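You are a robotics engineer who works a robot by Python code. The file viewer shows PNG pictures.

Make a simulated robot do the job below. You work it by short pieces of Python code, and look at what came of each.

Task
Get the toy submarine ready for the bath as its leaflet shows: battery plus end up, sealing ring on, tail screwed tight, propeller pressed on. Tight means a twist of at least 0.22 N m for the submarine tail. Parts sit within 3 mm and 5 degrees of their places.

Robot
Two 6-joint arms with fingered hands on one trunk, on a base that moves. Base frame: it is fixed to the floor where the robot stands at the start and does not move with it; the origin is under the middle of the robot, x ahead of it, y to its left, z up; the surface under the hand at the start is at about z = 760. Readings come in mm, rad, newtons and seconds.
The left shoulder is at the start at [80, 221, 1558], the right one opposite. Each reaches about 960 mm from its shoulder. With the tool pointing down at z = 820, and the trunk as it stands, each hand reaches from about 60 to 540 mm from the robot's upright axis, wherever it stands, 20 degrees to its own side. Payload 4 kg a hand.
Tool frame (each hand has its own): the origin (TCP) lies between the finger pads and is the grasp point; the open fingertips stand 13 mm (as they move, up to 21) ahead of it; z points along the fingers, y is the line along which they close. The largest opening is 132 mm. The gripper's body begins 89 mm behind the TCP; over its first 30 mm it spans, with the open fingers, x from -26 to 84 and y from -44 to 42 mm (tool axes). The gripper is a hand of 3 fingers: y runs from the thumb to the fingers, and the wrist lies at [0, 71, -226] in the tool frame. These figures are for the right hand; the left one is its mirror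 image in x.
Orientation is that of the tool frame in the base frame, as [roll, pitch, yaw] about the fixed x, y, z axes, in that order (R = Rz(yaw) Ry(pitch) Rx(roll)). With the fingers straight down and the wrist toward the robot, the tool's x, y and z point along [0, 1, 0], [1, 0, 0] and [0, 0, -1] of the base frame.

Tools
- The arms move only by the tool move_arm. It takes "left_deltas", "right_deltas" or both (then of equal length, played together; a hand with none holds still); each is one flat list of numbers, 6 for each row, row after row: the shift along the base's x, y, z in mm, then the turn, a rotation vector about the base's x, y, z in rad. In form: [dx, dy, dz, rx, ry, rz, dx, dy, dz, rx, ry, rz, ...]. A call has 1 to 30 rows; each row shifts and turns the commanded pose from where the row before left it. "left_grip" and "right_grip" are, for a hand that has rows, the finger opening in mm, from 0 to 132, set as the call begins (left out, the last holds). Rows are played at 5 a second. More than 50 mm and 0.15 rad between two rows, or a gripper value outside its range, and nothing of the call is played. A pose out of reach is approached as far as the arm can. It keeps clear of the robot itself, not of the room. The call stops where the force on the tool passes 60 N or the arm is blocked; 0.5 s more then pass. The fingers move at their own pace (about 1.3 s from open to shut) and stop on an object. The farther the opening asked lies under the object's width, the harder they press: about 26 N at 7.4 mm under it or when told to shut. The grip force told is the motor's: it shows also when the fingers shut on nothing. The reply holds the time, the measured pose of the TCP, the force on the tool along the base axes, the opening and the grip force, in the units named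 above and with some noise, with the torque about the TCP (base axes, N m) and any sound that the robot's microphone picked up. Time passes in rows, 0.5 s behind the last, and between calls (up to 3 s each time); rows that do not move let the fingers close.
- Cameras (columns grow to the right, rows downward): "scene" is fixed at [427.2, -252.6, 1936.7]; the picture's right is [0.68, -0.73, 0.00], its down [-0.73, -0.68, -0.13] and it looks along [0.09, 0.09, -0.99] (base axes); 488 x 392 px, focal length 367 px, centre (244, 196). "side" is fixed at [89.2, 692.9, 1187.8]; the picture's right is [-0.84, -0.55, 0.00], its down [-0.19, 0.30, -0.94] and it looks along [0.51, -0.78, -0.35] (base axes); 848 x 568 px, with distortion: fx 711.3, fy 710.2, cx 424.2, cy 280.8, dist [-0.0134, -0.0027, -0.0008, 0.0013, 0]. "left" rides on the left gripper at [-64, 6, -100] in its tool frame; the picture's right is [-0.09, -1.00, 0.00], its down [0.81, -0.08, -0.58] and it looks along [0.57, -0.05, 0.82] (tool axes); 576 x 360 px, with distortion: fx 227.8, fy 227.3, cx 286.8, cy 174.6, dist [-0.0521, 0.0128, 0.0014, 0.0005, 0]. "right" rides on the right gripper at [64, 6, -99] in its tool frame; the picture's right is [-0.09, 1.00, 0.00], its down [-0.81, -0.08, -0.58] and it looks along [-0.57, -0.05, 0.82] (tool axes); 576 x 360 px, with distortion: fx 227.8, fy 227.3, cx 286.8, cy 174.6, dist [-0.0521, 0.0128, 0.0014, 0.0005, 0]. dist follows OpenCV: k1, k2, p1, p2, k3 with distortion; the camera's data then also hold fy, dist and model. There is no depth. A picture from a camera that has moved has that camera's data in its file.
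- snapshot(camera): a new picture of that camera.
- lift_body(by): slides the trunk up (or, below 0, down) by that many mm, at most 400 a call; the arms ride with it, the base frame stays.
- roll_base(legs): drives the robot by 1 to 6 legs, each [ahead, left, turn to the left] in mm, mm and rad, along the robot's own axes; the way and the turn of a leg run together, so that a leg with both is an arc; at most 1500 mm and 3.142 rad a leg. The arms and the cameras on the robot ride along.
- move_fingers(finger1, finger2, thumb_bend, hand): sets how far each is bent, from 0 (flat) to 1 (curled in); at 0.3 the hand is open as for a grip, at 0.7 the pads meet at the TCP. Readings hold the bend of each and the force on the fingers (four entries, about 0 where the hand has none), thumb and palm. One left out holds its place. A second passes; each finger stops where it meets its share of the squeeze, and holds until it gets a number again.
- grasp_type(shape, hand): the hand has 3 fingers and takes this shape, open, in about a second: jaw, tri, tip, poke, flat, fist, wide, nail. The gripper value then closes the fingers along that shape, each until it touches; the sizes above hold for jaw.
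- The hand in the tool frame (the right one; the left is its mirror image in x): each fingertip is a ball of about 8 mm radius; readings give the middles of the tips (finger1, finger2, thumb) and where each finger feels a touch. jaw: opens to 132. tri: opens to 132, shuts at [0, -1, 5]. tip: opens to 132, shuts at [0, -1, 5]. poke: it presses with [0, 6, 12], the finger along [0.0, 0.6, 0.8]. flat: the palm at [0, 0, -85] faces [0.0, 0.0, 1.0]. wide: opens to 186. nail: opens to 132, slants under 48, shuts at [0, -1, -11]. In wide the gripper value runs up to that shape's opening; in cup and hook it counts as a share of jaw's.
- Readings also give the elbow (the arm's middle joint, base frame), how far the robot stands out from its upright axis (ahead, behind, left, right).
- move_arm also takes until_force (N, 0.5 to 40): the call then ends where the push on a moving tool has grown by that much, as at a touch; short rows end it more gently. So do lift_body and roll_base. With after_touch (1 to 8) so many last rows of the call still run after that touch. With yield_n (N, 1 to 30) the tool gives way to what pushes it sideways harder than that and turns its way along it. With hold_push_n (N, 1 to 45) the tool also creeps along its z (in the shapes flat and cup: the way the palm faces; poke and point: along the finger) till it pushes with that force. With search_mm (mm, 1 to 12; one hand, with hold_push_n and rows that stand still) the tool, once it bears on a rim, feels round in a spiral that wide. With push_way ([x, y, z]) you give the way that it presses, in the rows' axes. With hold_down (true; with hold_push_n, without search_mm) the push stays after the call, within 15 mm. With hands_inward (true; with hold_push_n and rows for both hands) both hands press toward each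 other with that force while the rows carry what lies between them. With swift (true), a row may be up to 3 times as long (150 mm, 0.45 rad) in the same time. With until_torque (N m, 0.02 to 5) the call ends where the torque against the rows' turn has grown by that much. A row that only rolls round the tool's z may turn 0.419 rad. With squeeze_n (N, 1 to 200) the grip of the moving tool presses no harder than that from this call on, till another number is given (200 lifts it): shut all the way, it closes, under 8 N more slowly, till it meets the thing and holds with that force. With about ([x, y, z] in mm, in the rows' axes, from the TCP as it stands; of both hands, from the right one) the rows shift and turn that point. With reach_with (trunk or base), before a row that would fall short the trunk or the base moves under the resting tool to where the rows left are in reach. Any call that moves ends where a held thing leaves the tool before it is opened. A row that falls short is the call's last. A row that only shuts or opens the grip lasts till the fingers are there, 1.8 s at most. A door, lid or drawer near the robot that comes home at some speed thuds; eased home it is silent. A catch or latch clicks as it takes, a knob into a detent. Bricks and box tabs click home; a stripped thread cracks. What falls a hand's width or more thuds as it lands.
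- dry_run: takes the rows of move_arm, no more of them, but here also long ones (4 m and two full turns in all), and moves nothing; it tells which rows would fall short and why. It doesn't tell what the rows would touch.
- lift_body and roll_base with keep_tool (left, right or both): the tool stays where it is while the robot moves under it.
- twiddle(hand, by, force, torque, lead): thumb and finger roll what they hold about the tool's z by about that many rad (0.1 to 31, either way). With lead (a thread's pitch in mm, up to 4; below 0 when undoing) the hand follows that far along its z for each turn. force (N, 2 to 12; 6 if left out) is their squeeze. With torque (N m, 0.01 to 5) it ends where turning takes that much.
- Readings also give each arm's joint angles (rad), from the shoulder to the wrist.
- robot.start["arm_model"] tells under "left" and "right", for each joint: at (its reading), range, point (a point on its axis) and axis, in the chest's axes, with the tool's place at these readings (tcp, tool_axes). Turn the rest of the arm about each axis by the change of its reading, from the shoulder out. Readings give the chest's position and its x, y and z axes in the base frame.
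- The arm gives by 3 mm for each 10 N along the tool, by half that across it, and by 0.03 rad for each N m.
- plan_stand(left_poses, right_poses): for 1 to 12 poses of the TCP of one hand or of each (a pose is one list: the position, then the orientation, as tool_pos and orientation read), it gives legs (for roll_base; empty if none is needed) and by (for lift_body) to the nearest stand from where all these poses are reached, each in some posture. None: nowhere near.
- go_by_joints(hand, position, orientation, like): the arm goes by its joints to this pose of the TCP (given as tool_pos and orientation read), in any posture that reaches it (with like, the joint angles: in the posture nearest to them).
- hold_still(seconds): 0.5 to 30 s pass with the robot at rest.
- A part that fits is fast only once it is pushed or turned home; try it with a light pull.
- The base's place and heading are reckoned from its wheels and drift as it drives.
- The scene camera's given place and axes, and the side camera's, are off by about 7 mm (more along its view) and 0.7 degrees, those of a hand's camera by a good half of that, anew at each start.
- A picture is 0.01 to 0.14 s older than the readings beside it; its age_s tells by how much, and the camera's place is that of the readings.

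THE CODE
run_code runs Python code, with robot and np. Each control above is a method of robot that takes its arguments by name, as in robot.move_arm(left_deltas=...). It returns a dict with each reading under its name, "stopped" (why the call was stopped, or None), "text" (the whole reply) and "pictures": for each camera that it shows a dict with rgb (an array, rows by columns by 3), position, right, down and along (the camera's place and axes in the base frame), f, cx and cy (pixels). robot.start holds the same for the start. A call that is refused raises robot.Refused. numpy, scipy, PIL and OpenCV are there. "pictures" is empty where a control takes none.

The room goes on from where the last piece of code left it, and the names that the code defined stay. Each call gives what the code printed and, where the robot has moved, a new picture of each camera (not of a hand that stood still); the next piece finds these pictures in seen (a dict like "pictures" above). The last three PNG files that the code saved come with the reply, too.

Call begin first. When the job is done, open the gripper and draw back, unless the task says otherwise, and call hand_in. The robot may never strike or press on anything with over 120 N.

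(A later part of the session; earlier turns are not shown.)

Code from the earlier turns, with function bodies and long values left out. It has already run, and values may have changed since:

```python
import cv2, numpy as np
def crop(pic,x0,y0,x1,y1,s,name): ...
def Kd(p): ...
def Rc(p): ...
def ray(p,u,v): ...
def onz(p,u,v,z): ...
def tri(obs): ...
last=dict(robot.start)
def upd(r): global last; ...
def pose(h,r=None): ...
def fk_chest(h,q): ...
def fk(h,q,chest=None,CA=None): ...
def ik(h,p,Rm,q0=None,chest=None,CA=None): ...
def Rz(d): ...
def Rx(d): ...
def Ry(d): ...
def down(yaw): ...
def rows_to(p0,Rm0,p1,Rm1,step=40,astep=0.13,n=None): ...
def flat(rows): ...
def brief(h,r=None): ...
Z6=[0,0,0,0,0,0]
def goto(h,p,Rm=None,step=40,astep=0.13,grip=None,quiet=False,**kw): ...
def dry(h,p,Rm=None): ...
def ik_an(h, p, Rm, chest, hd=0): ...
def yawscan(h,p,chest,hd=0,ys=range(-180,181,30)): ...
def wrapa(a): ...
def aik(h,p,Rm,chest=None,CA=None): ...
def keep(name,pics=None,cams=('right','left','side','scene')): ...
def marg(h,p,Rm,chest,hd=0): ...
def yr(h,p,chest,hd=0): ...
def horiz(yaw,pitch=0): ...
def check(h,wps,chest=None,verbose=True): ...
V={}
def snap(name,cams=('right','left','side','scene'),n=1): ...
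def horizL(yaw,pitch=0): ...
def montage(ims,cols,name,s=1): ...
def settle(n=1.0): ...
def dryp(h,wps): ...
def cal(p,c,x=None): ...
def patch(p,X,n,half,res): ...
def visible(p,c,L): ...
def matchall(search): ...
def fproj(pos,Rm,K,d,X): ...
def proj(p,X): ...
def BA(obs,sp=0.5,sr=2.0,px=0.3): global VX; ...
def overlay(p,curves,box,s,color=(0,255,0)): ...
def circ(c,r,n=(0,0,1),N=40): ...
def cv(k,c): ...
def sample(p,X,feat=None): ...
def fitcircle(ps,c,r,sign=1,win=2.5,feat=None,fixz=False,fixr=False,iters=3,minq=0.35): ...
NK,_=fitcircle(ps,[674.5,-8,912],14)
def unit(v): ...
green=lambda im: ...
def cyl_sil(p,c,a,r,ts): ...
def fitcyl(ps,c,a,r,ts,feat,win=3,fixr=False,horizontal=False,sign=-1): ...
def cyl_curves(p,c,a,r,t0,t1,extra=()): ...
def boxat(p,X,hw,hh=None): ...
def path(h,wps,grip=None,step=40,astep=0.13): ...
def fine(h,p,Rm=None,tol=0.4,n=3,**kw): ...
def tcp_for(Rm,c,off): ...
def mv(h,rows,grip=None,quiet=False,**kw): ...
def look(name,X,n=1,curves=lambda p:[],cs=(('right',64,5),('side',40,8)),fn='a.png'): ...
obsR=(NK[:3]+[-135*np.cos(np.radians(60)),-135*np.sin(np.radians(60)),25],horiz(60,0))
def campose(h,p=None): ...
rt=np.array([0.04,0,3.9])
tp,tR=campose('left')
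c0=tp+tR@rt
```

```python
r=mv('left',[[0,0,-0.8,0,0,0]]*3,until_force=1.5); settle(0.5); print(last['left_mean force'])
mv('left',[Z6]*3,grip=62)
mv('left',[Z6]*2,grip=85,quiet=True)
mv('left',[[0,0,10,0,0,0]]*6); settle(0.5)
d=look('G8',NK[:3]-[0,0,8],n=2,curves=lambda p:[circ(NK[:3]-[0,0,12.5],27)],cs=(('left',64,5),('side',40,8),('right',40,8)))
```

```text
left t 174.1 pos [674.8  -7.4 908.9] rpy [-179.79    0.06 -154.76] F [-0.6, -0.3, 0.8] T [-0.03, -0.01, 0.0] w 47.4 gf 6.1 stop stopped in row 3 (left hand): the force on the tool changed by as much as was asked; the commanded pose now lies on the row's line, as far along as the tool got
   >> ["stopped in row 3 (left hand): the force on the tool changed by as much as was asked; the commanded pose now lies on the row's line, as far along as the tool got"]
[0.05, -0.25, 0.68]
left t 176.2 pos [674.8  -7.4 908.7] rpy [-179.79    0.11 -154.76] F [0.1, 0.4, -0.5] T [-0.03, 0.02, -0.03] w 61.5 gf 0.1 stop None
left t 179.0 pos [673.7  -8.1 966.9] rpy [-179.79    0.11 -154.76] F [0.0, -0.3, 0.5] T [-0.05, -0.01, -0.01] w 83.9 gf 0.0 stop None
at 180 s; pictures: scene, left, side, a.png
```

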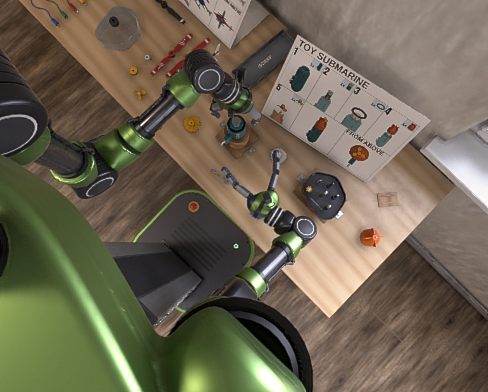

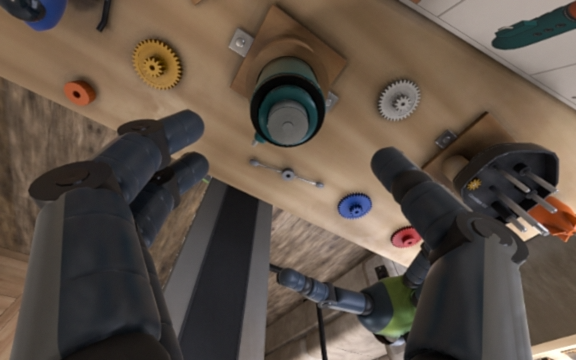

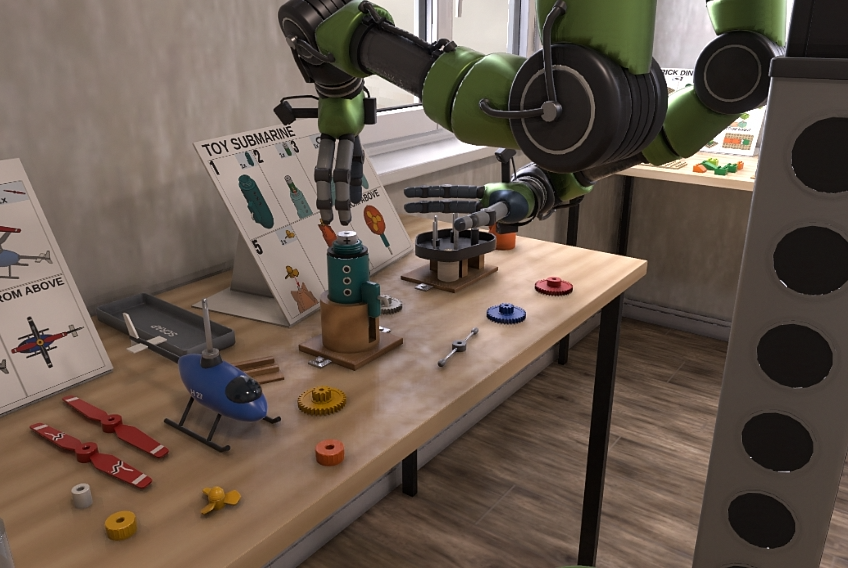

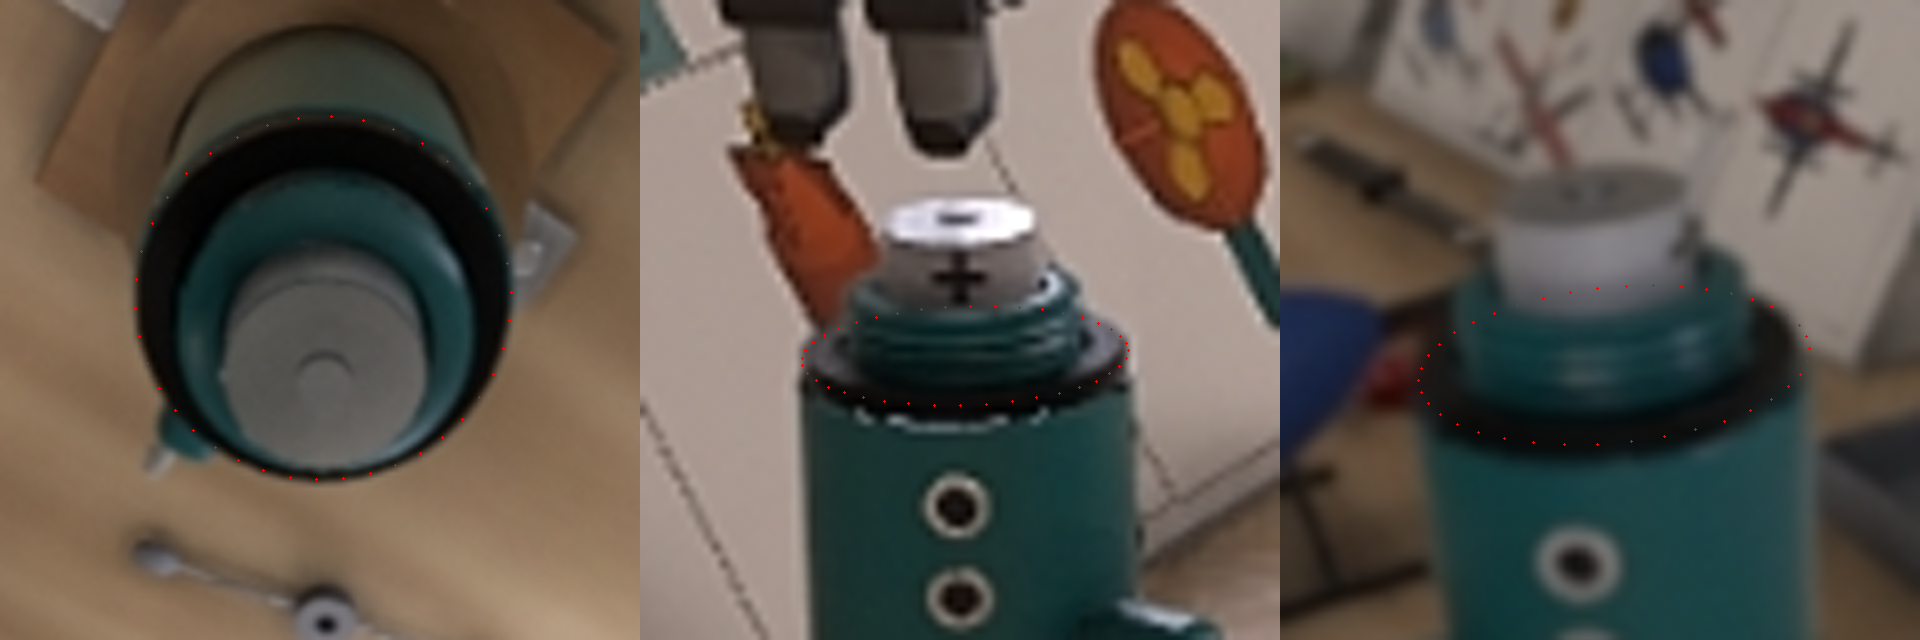

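```python
ks=[('R4','right'),('R5','right'),('R6','right'),('R8','right')]
pt=[cv(*k) for k in ks]
tipT=tri([(pt[0],262.5,121),(pt[1],225.5,45.5),(pt[2],243,129.5)]); print(tipT)
T0=tipT[0]
def prof(c,zr): return [circ([c[0],c[1],z],r,N=30) for z,r in zr]
zr=[(760,27.5),(782,27.5),(T0[2]-8,7),(T0[2],2)]
ims=[overlay(p,prof(T0,zr),boxat(p,[T0[0],T0[1],795],53),5,(0,255,0)) for p in pt]
p=cv('R12','side'); ims.append(overlay(p,prof(T0,zr),boxat(p,[T0[0],T0[1],795],26),10,(0,255,0)))
p=cv('R3','right'); ims.append(overlay(p,[],(420,0,576,130),3.4,(0,255,0))) if False else None
ims.append(cv2.resize(V['R3']['right']['rgb'][0:130,420:576],None,fx=3.4,fy=3.4,interpolation=cv2.INTER_CUBIC))
montage(ims,3,'a.png')
crop(V['s0']['side'],500,205,565,265,12,'b.png')
```

```text
(array([ 718.91, -544.1 ,  829.31]), [0.7, 0.5, 0.6])
at 180 s; pictures: a.png, b.png
```

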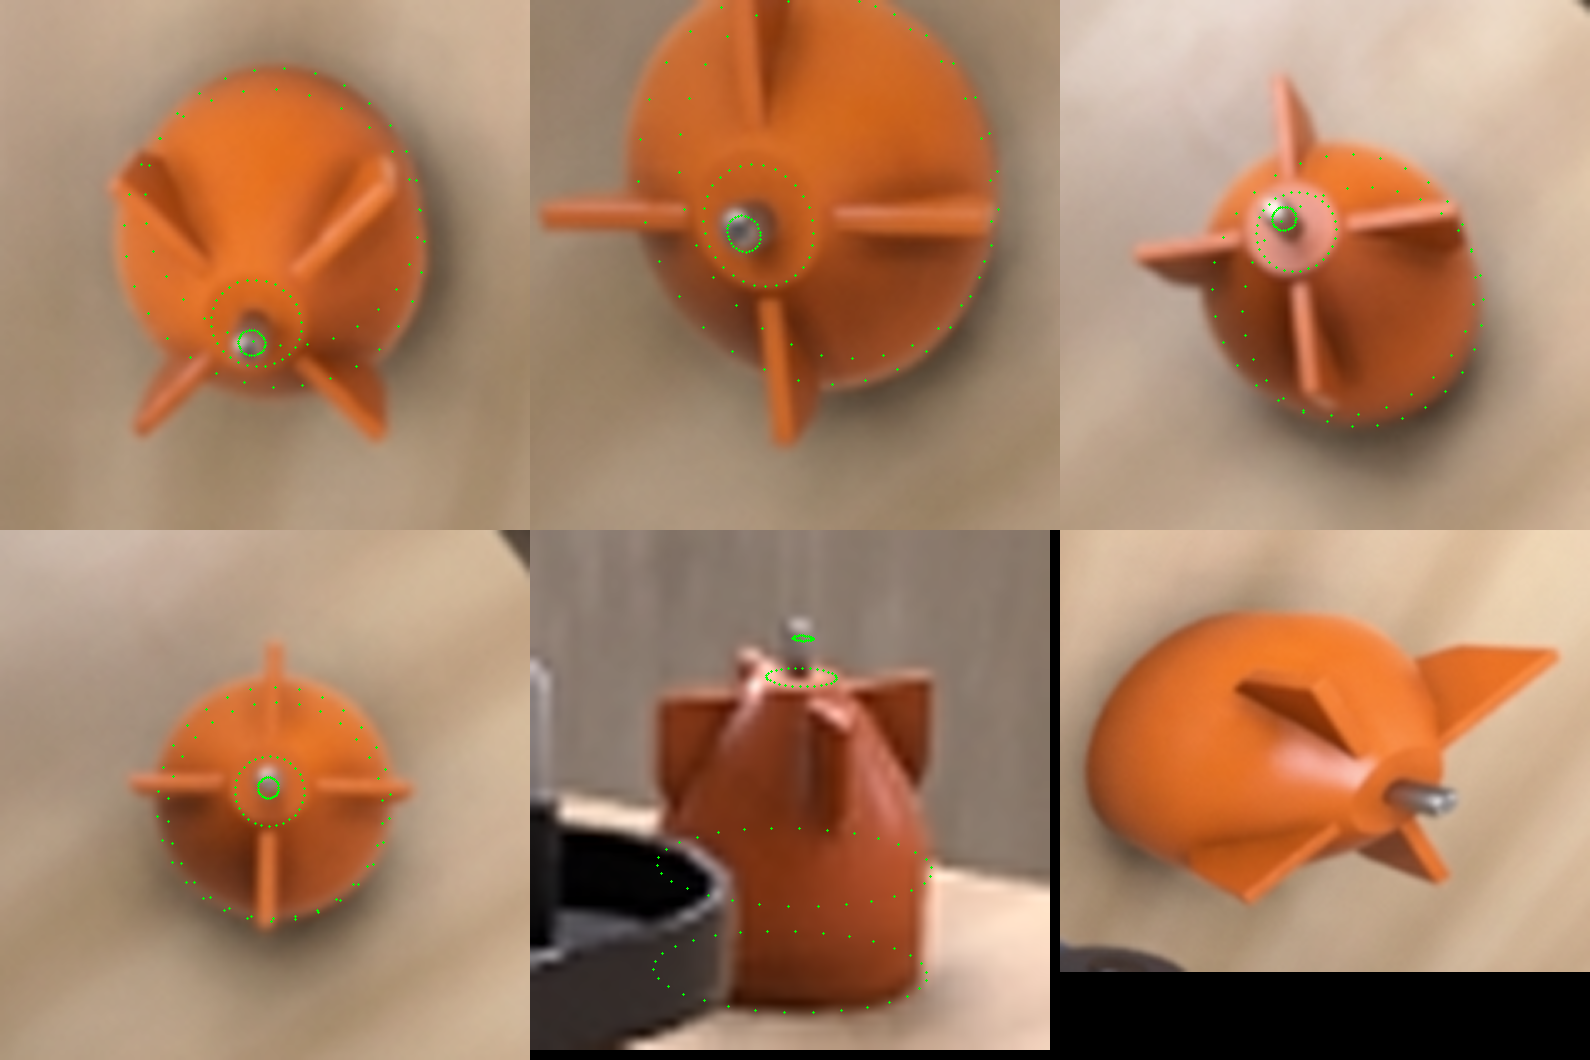

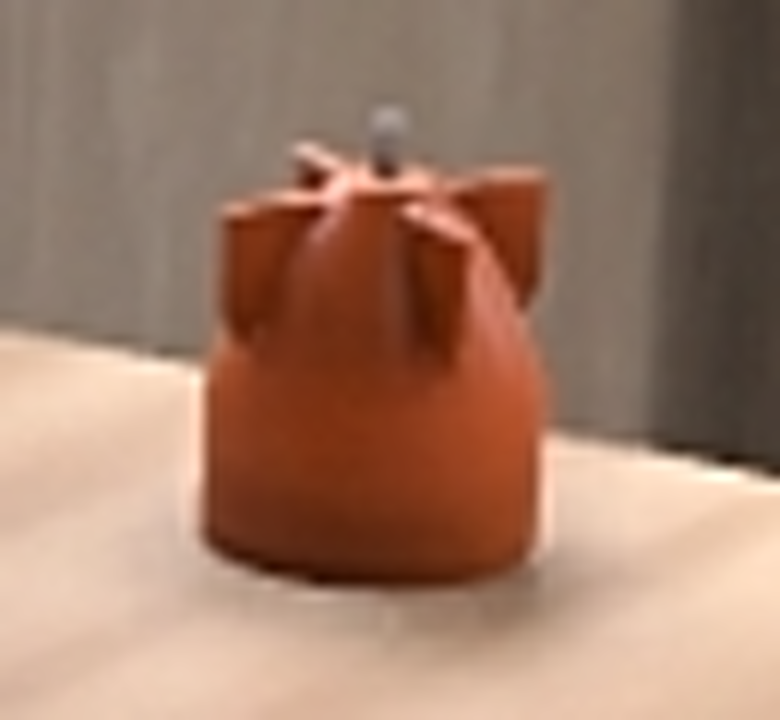

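```python
path('left',[((690,20,1000),down(115)),((700,200,1000),down(145)),((690,320,990),down(160))],grip=132)
for cz in(1500,1540,1585):
    c=(254,-111,cz); print(cz,'hull',yr('right',(675,-8,932),c),yr('right',(675,-8,975),c),'tail',yr('right',(719,-544,780),c))
TL=np.array([718.7,-544.0,760]); Rt=down(-120)
wr=[(obsR[0]+[20,0,60],horiz(55,10)),((720,-230,1010),horiz(10,50)),((740,-480,980),horiz(-25,75)),(TL+[0,0,130],Rt),(TL+[0,0,20],Rt)]
check('right',wr); dryp('right',wr)
```

```text
left t 183.6 pos [688.9 320.4 989.2] rpy [-179.85    0.11 -110.07] F [-0.4, 0.8, 0.0] T [0.03, 0.02, -0.01] w 131.2 gf 0.1 stop None
1500 hull [(-180, -150), (-120, -30), (120, 180)] [(-180, -150), (-120, -40), (130, 180)] tail [(-180, 140), (160, 180)]
1540 hull [(-180, -150), (-130, -20), (100, 180)] [(-180, -150), (-120, -30), (120, 180)] tail [(-180, -90), (40, 140), (160, 180)]
1585 hull [(-180, -150), (-130, 10), (70, 180)] [(-180, -150), (-130, -20), (100, 180)] tail [(-180, -140), (80, 140), (160, 180)]
  wp [ 627.87 -124.75 1000.24] margin 0.23 jump 0.11 q [ 0.07 -0.37  1.76  1.41 -1.7  -0.09]
  wp [ 720. -230. 1010.] margin 0.33 jump 0.07 q [-0.03 -0.31  2.14  0.81 -1.34  1.17]
  wp [ 740. -480.  980.] margin 0.34 jump 0.04 q [ 0.52  0.01  1.88  0.72 -1.67  1.55]
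  wp [ 718.7 -544.   890. ] margin 0.31 jump 0.08 q [ 0.66  0.18  1.43  0.7  -1.69  1.5 ]
  wp [ 718.7 -544.   780. ] margin 0.35 jump 0.08 q [ 0.66  0.26  0.99  0.7  -1.41  1.27]
dry: every row is in reach
at 184 s; pictures: scene, left, side
```

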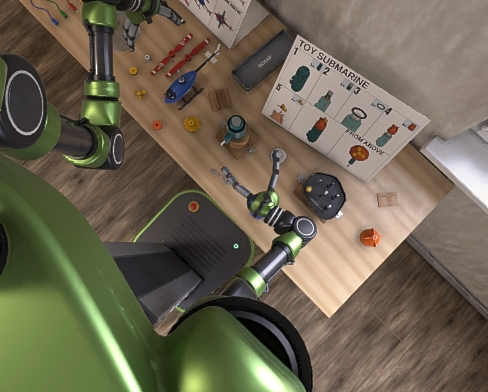

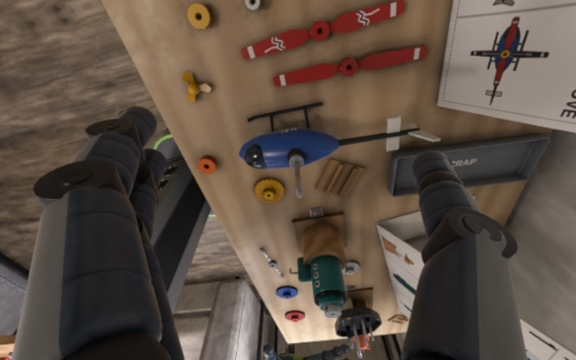

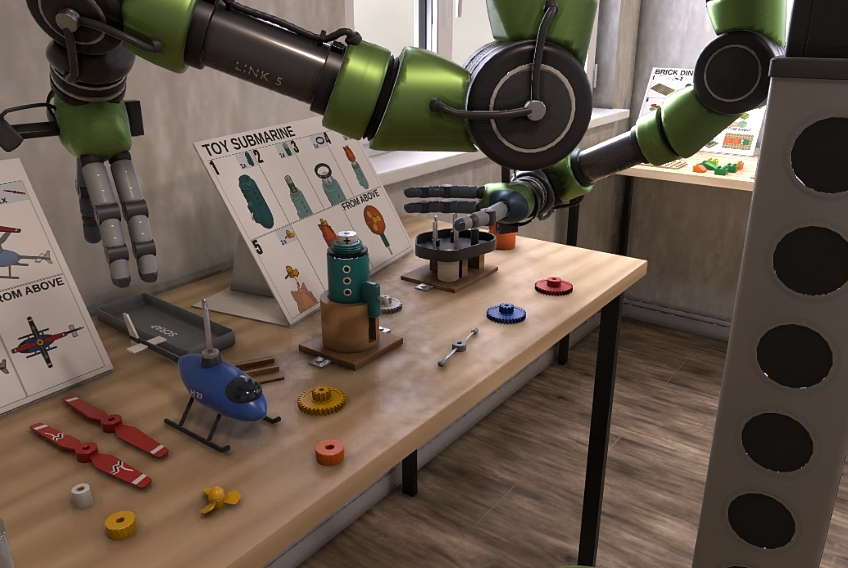

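```python
path('right',wr[:3],grip=100)
path('right',[wr[3],(TL+[0,0,95],Rt)],step=20); settle(0.6)
orange=lambda im:(im[...,0]-im[...,2])/(im.sum(2)+10)*300
d=look('T0',TL+[0,0,35],n=2,curves=lambda p:prof(TL,[(760,27.5),(785,27.5),(821,7.5),(830,2)]),cs=(('right',80,5),('side',40,10)))
```

```text
right t 189.0 pos [ 738.9 -481.6  980.6] rpy [-179.62  -14.73  -25.04] F [-0.2, -0.3, 0.0] T [0.01, -0.03, -0.01] w 100.2 gf 0.1 stop None
right t 192.7 pos [ 718.8 -545.4  854.2] rpy [-179.97    0.11  -30.14] F [-0.1, -0.2, 0.6] T [-0.02, 0.03, -0.03] w 100.2 gf 0.1 stop None
at 193 s; pictures: scene, right, side, a.png
```

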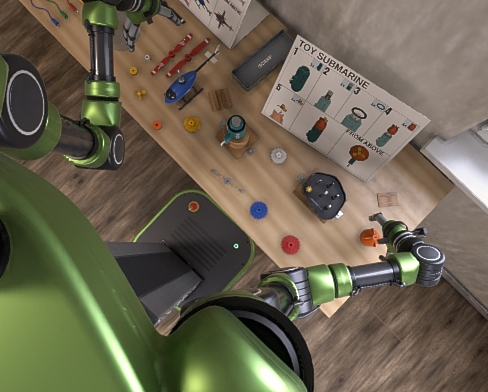

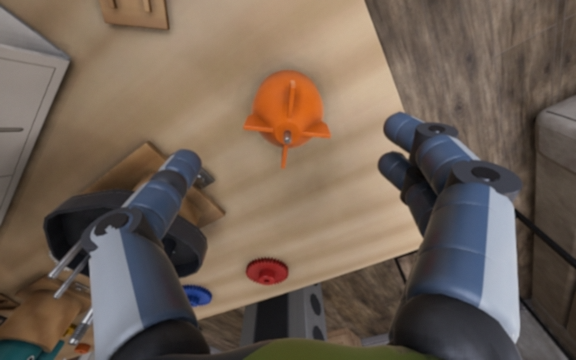

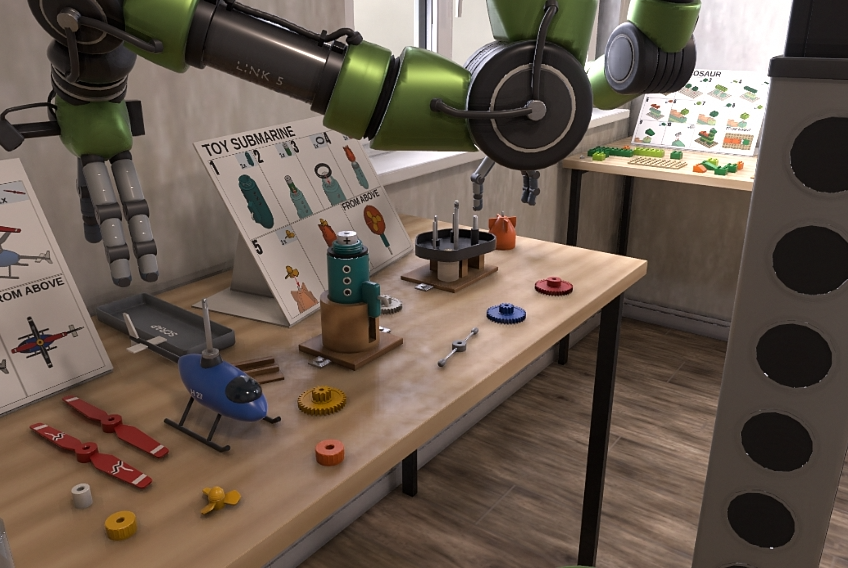

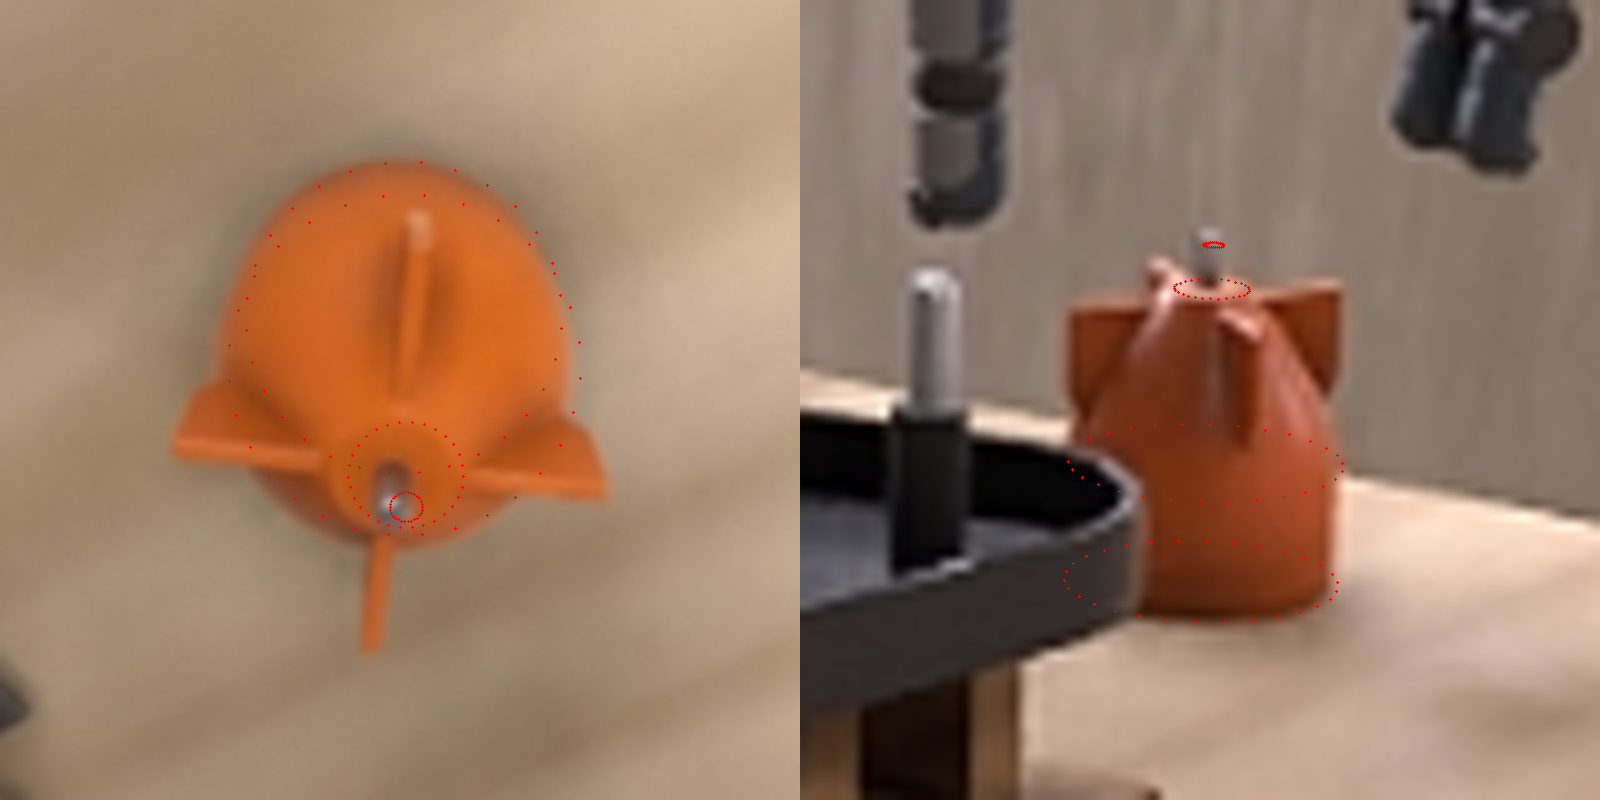

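```python
p=cal(V['T0']['right'],'right'); tp,tR=campose('right',V['T0']['right']); b=boxat(p,TL+[0,0,35],80)
Xs=onz(p,b[0]+391/5-.4,b[1]+476/5-.4,821); print(Xs,tp,tR.T@(Xs-tp))
tgt=np.r_[Xs[:2],780.5]+1.1*tR[:,1]; dl=tgt-tp; print(dl)
mv('right',[[dl[0],dl[1],0,0,0,0]],grip=80,quiet=True)
r=mv('right',[[0,0,dl[2]/8,0,0,0]]*8,until_force=3); settle(0.6)
tp,tR=campose('right'); print(tp)
d=look('T1',TL+[0,0,35],n=1,curves=lambda p:prof(Xs,[(760,27.5),(785,27.5),(821,7.5),(830,2)]),cs=(('right',160,2.5),('side',40,10)))
```

```text
[ 719.8  -542.45  821.  ] [ 718.55 -543.29  854.32] [ 0.74 -1.33 33.32]
[  0.7   -0.12 -73.82]
right t 198.1 pos [ 720.  -545.7  779.3] rpy [-179.97    0.11  -30.14] F [0.1, 0.9, 0.0] T [0.0, -0.01, -0.01] w 79.8 gf 0.0 stop None
[ 718.67 -544.71  779.77]
at 199 s; pictures: scene, right, side, a.png
```

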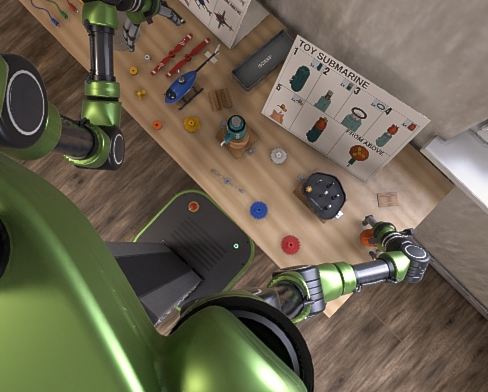

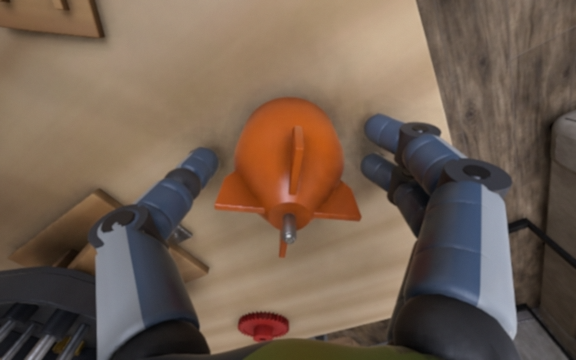

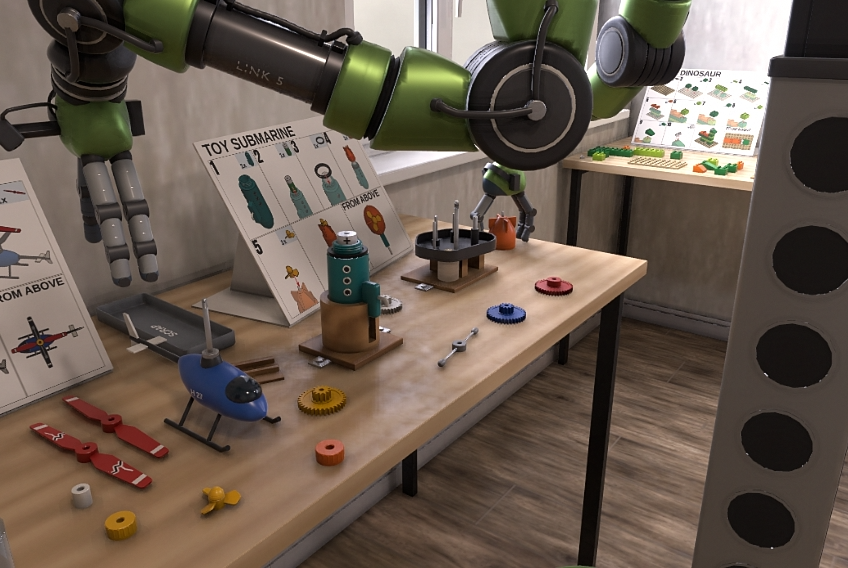

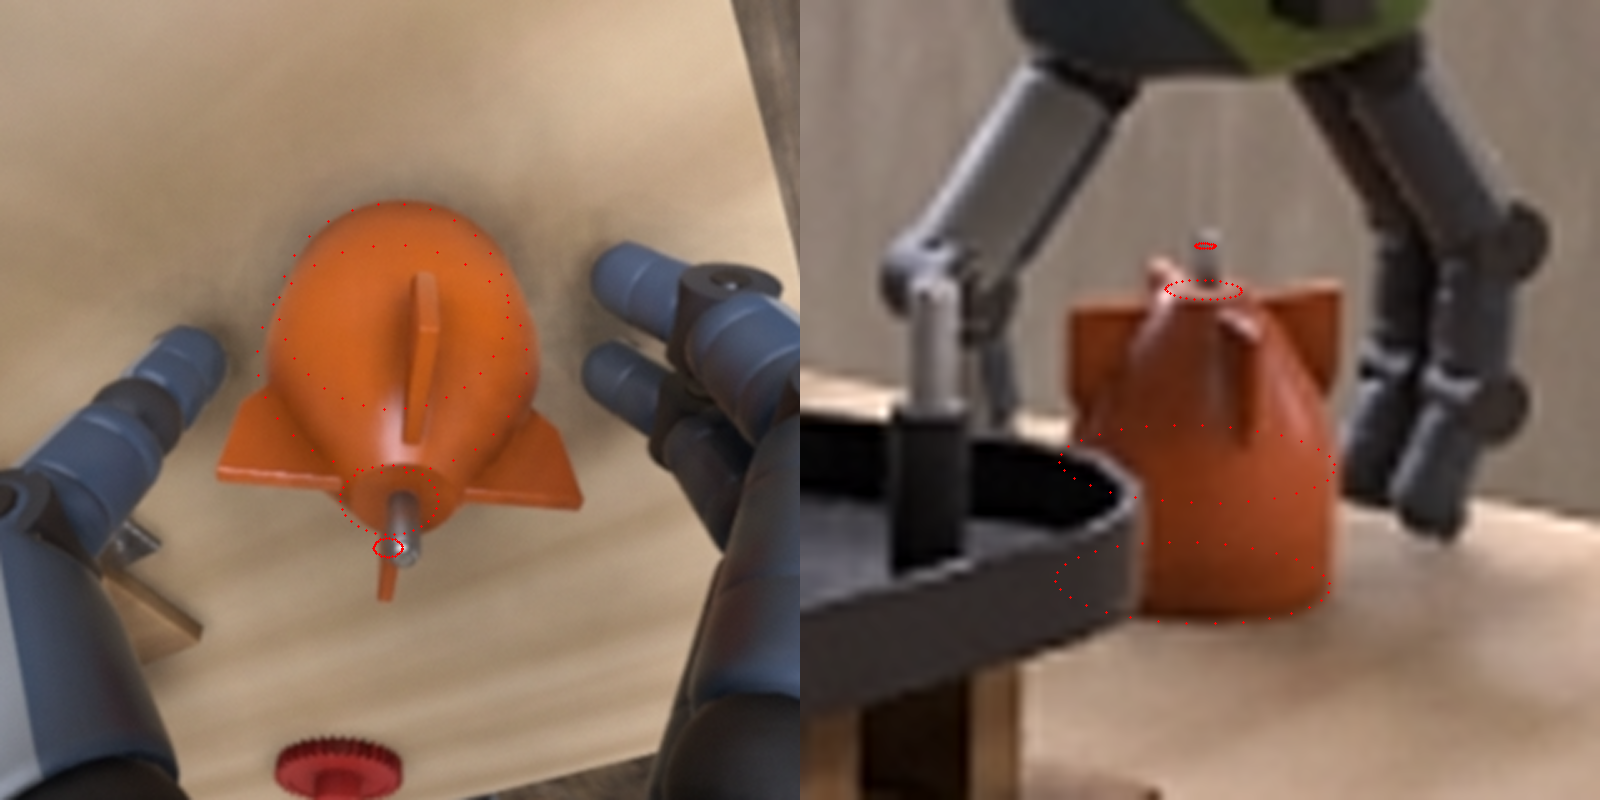

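```python
r=mv('right',[Z6]*5,grip=0,squeeze_n=18)
print(r['right_fingertips'],r['right_finger forces'],r.get('right_touch'),r.get('right_mean force'))
snap('T2',cams=('right',))
r=mv('right',[[0,0,4,0,0,0]]*3+[[0,0,10,0,0,0]]*4); settle(1)
print(last['right_fingertips'],last['right_finger forces'],last.get('right_touch'),last.get('right_mean force'))
tt=np.array([0,-1,20.])  # tail's bottom middle in tool
def tailc(b,a): return [circ(b+a*z,r,a,30) for z,r in[(0,27),(25,27),(61,7.5),(70,2)]]
tp,tR=campose('right')
d=look('T3',tp+[0,0,15],n=2,curves=lambda p:tailc(tp+tR@tt,-tR[:,2]),cs=(('right',100,4),('side',40,10)))
print(np.abs(V['T2']['right']['rgb'][130:240,260:320].astype(float)-V['T3']['right']['rgb'][130:240,260:320]).mean())
```

```text
right t 200.8 pos [ 718.2 -544.7  779.8] rpy [-179.97    0.11  -30.14] F [-0.4, 0.6, -0.8] T [-0.02, 0.01, 0.01] w 48.2 gf 18.5 stop None
[[12.1, 32.2, 5.4], [-12.1, 33.1, 4.5], [0.2, -32.2, 4.8]] [9.1, 9.0, 0.0, 0.0, 17.9, 0.0] [[8.9, 27.4, 5.8], [-10.2, 28.4, 5.0], [-0.7, -26.0, 3.6]] [-0.02, 0.14, 0.42]
right t 202.7 pos [ 719.2 -544.7  831.1] rpy [-179.97    0.    -30.14] F [0.2, 0.2, -0.5] T [0.0, 0.02, 0.01] w 48.2 gf 17.7 stop None
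[[12.1, 32.2, 5.4], [-12.1, 33.1, 4.5], [0.2, -32.2, 4.8]] [8.9, 9.0, 0.1, 0.0, 17.7, 0.0] [[9.5, 28.0, 5.2], [-9.5, 29.0, 5.0], [-0.1, -25.9, 4.4]] [0.08, 0.07, -0.53]
7.588686868686868
at 204 s; pictures: scene, right, side, a.png
```

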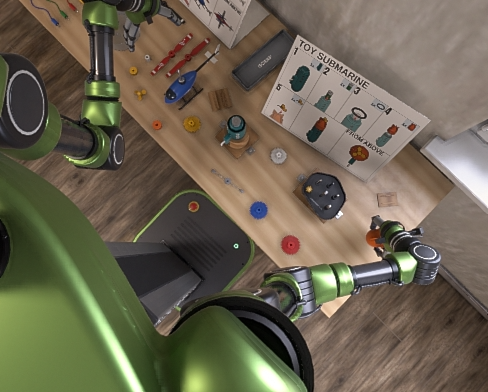

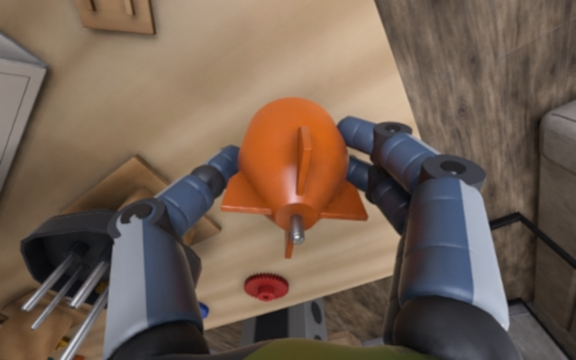

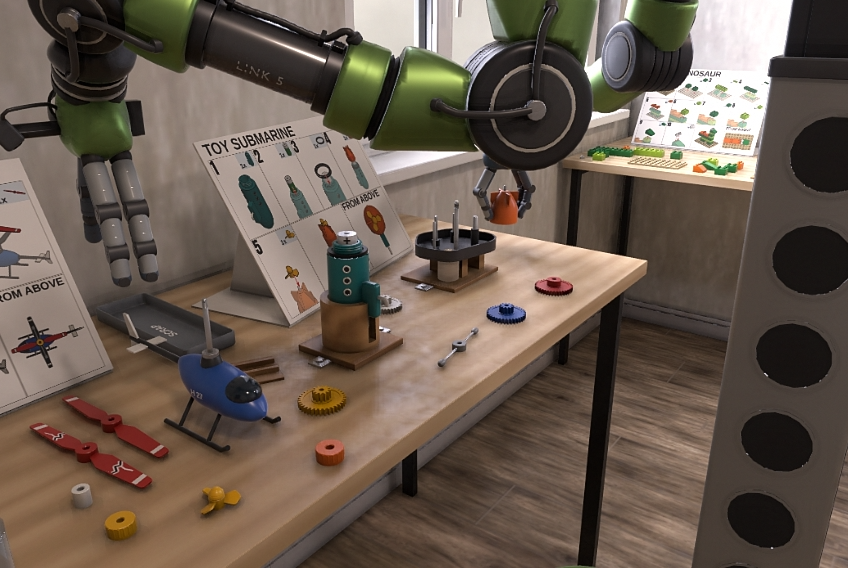

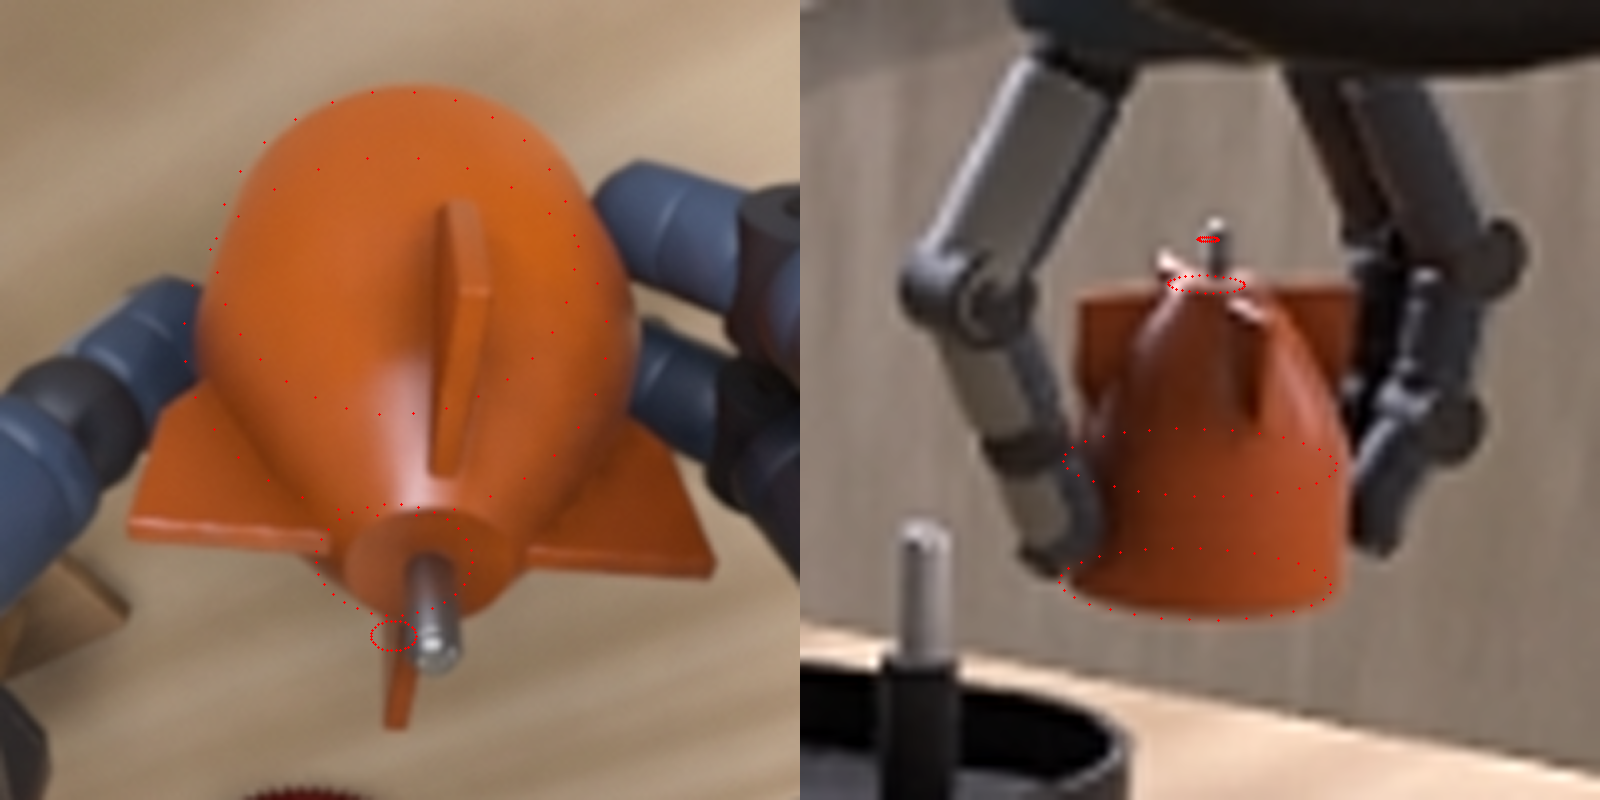

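```python
tt=np.array([0,1.8,20.]); Y0=-30; Rs=down(Y0)
path('right',[((719,-540,935),Rt)],step=20)
r=upd(robot.lift_body(by=75)); print(r['chest position'],r['stopped']); brief('right')
wr=[((720,-400,990),down(-115)),((700,-150,990),down(-80)),(tcp_for(down(-50),NK[:3]+[0,0,45],tt),down(-50)),(tcp_for(Rs,NK[:3]+[0,0,20],tt),Rs)]
check('right',wr+[(tcp_for(Rs,NK[:3]+[0,0,-5],tt),Rs),(tcp_for(down(-120),NK[:3]+[0,0,-10],tt),down(-120))]); ok=dryp('right',wr+[(tcp_for(Rs,NK[:3]+[0,0,-5],tt),Rs),(tcp_for(down(-120),NK[:3]+[0,0,-10],tt),down(-120))])
```

```text
right t 205.3 pos [ 718.9 -539.7  935.4] rpy [-179.97    0.    -30.02] F [0.6, -0.4, -0.6] T [-0.02, -0.01, 0.05] w 48.2 gf 18.2 stop None
[255.2, -111.9, 1576.1] None
right t 207.0 pos [ 719.6 -537.8 1009.8] rpy [-179.97    0.11  -30.14] F [-0.3, 0.2, -0.3] T [-0.01, 0.03, -0.04] w 48.2 gf 17.9 stop None
  wp [ 720. -400.  990.] margin 0.24 jump 0.04 q [ 0.35  0.    1.72  0.7  -1.63  1.73]
  wp [ 700. -150.  990.] margin 0.37 jump 0.04 q [-0.29  0.04  1.67  0.69 -1.61  1.75]
  wp [674.21  -6.46 980.24] margin 0.33 jump 0.04 q [-0.61  0.25  1.37  0.7  -1.67  1.54]
  wp [673.81  -6.94 955.24] margin 0.20 jump 0.06 q [-0.62  0.33  1.19  0.64 -1.8   1.21]
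  wp [673.81  -6.94 930.24] margin 0.24 jump 0.05 q [-0.62  0.35  1.09  0.63 -1.74  1.16]
  wp [676.27  -6.28 925.24] margin 0.29 jump 0.07 q [-0.7   0.08  1.44  0.28 -0.87  2.69]
dry: every row is in reach
at 207 s; pictures: scene, right, left, side
```

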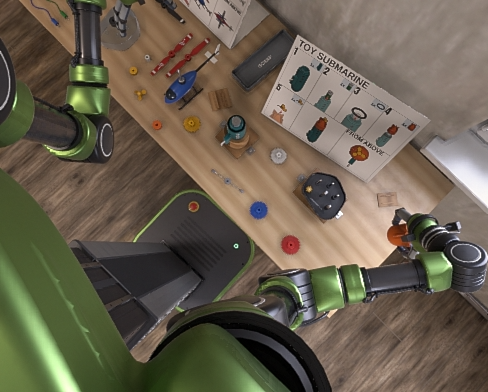

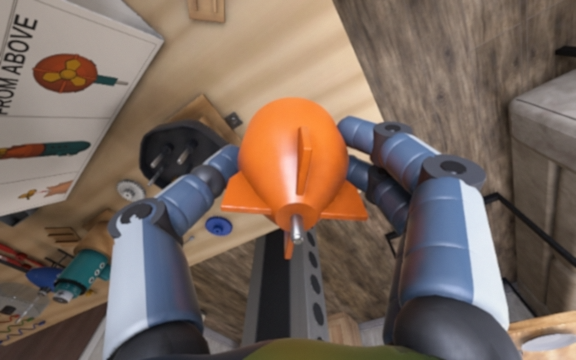

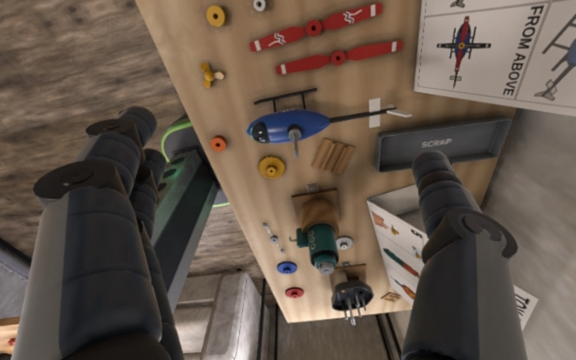

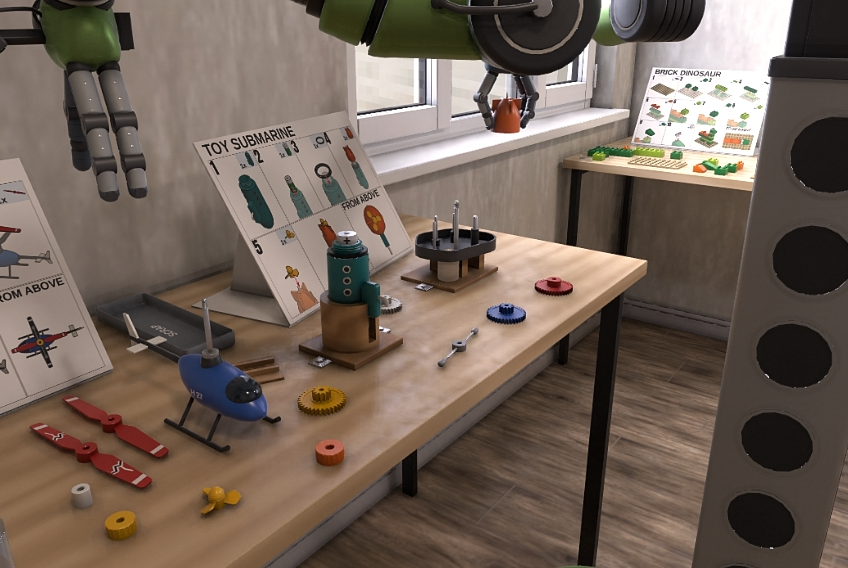

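```python
Y0=-20; Rs=down(Y0); wr[-1]=(tcp_for(Rs,NK[:3]+[0,0,20],tt),Rs)
if dryp('right',wr):
    path('right',wr[:3],step=30,astep=0.1); goto('right',*wr[3],step=6,astep=0.1,until_force=2); settle(0.6); brief('right')
    tp,tR=campose('right'); print(tp+tR@tt, pose('right')[0]+pose('right')[1]@tt, tR[:,2]*100,pose('right')[1][:,2]*100)
    hullc=[circ(NK[:3]-[0,0,15],27.5),circ(NK[:3]-[0,0,55],27.5)]
    d=look('T4',NK[:3]+[0,0,25],n=2,curves=lambda p:tailc(tp+tR@tt,-tR[:,2])+hullc,cs=(('right',100,4),('side',50,8)))
```

```text
dry: every row is in reach
right t 213.2 pos [671.   -9.  978.9] rpy [-179.97   -0.06   40.22] F [-0.1, -0.7, -1.0] T [0.01, 0.03, -0.01] w 47.3 gf 18.1 stop None
right t 215.1 pos [675.   -5.2 955.4] rpy [-179.79    0.06   69.79] F [0.2, -0.3, -0.3] T [0.0, 0.0, 0.0] w 47.3 gf 17.6 stop None
right t 215.7 pos [674.9  -5.  955.6] rpy [-179.79    0.17   69.79] F [-0.7, 0.4, 0.0] T [-0.01, -0.01, 0.0] w 47.3 gf 17.9 stop None
[677.9   -6.56 935.41] [676.5   -5.65 935.59] [  -0.22   -0.13 -100.  ] [  -0.44   -0.16 -100.  ]
at 216 s; pictures: scene, right, side, a.png
```

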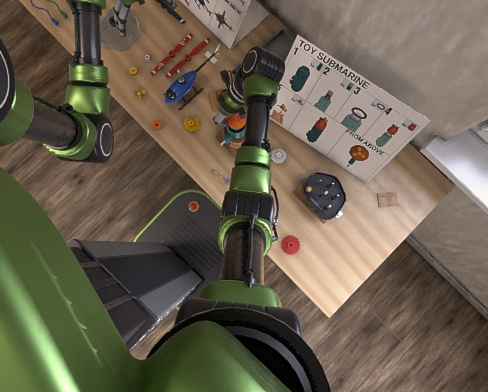

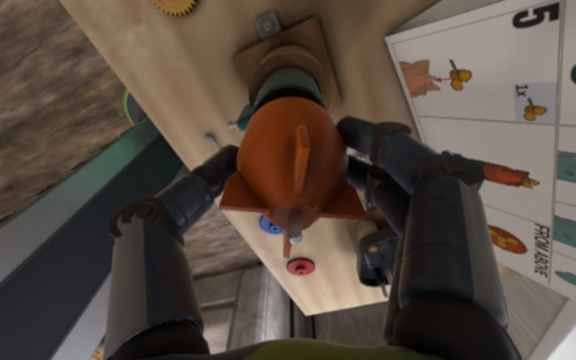

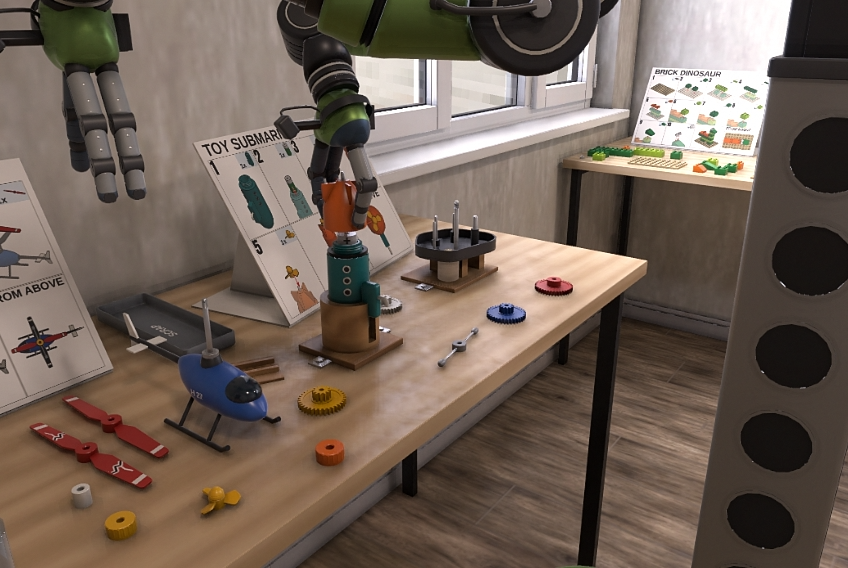

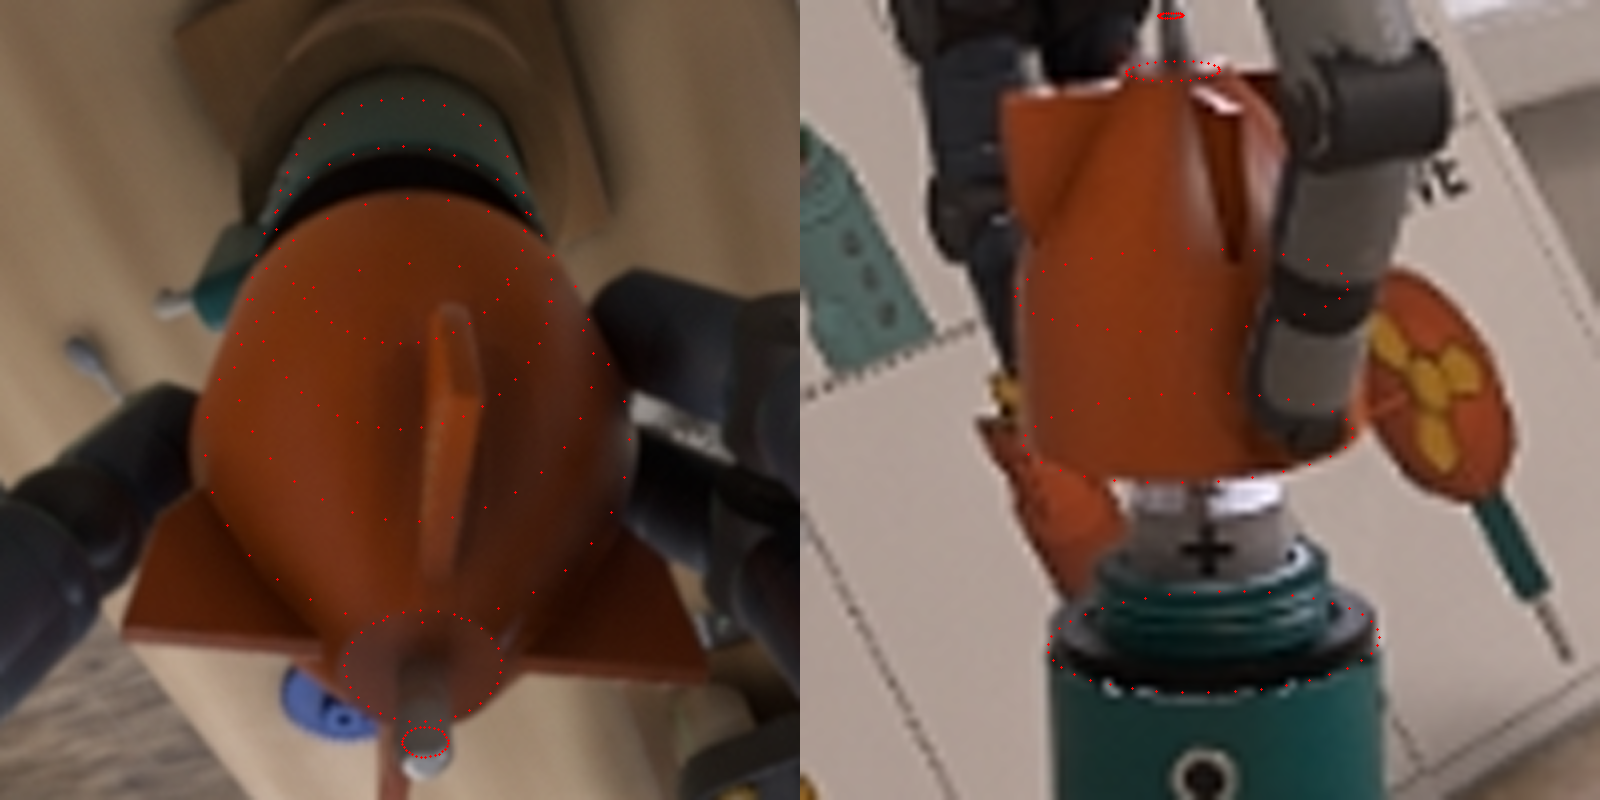

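```python
mv('right',[[-1.15,-0.6,0,0,0,0]]*2,quiet=True)
r=mv('right',[[0,0,-3,0,0,0]]*6,until_force=2); settle(0.6)
tp,tR=campose('right'); print(tp+tR@tt, pose('right')[0]+pose('right')[1]@tt)
d=look('T5',NK[:3]+[0,0,10],n=2,curves=lambda p:tailc(tp+tR@tt,-tR[:,2])+hullc,cs=(('right',100,4),('side',40,10)))
```

```text
right t 218.0 pos [672.4  -7.7 938. ] rpy [-179.79    0.17   69.79] F [0.3, -1.2, -1.3] T [-0.05, 0.03, 0.01] w 47.3 gf 18.0 stop None
[675.4   -8.56 918.3 ] [674.2   -8.25 918.09]
at 219 s; pictures: scene, right, side, a.png
```

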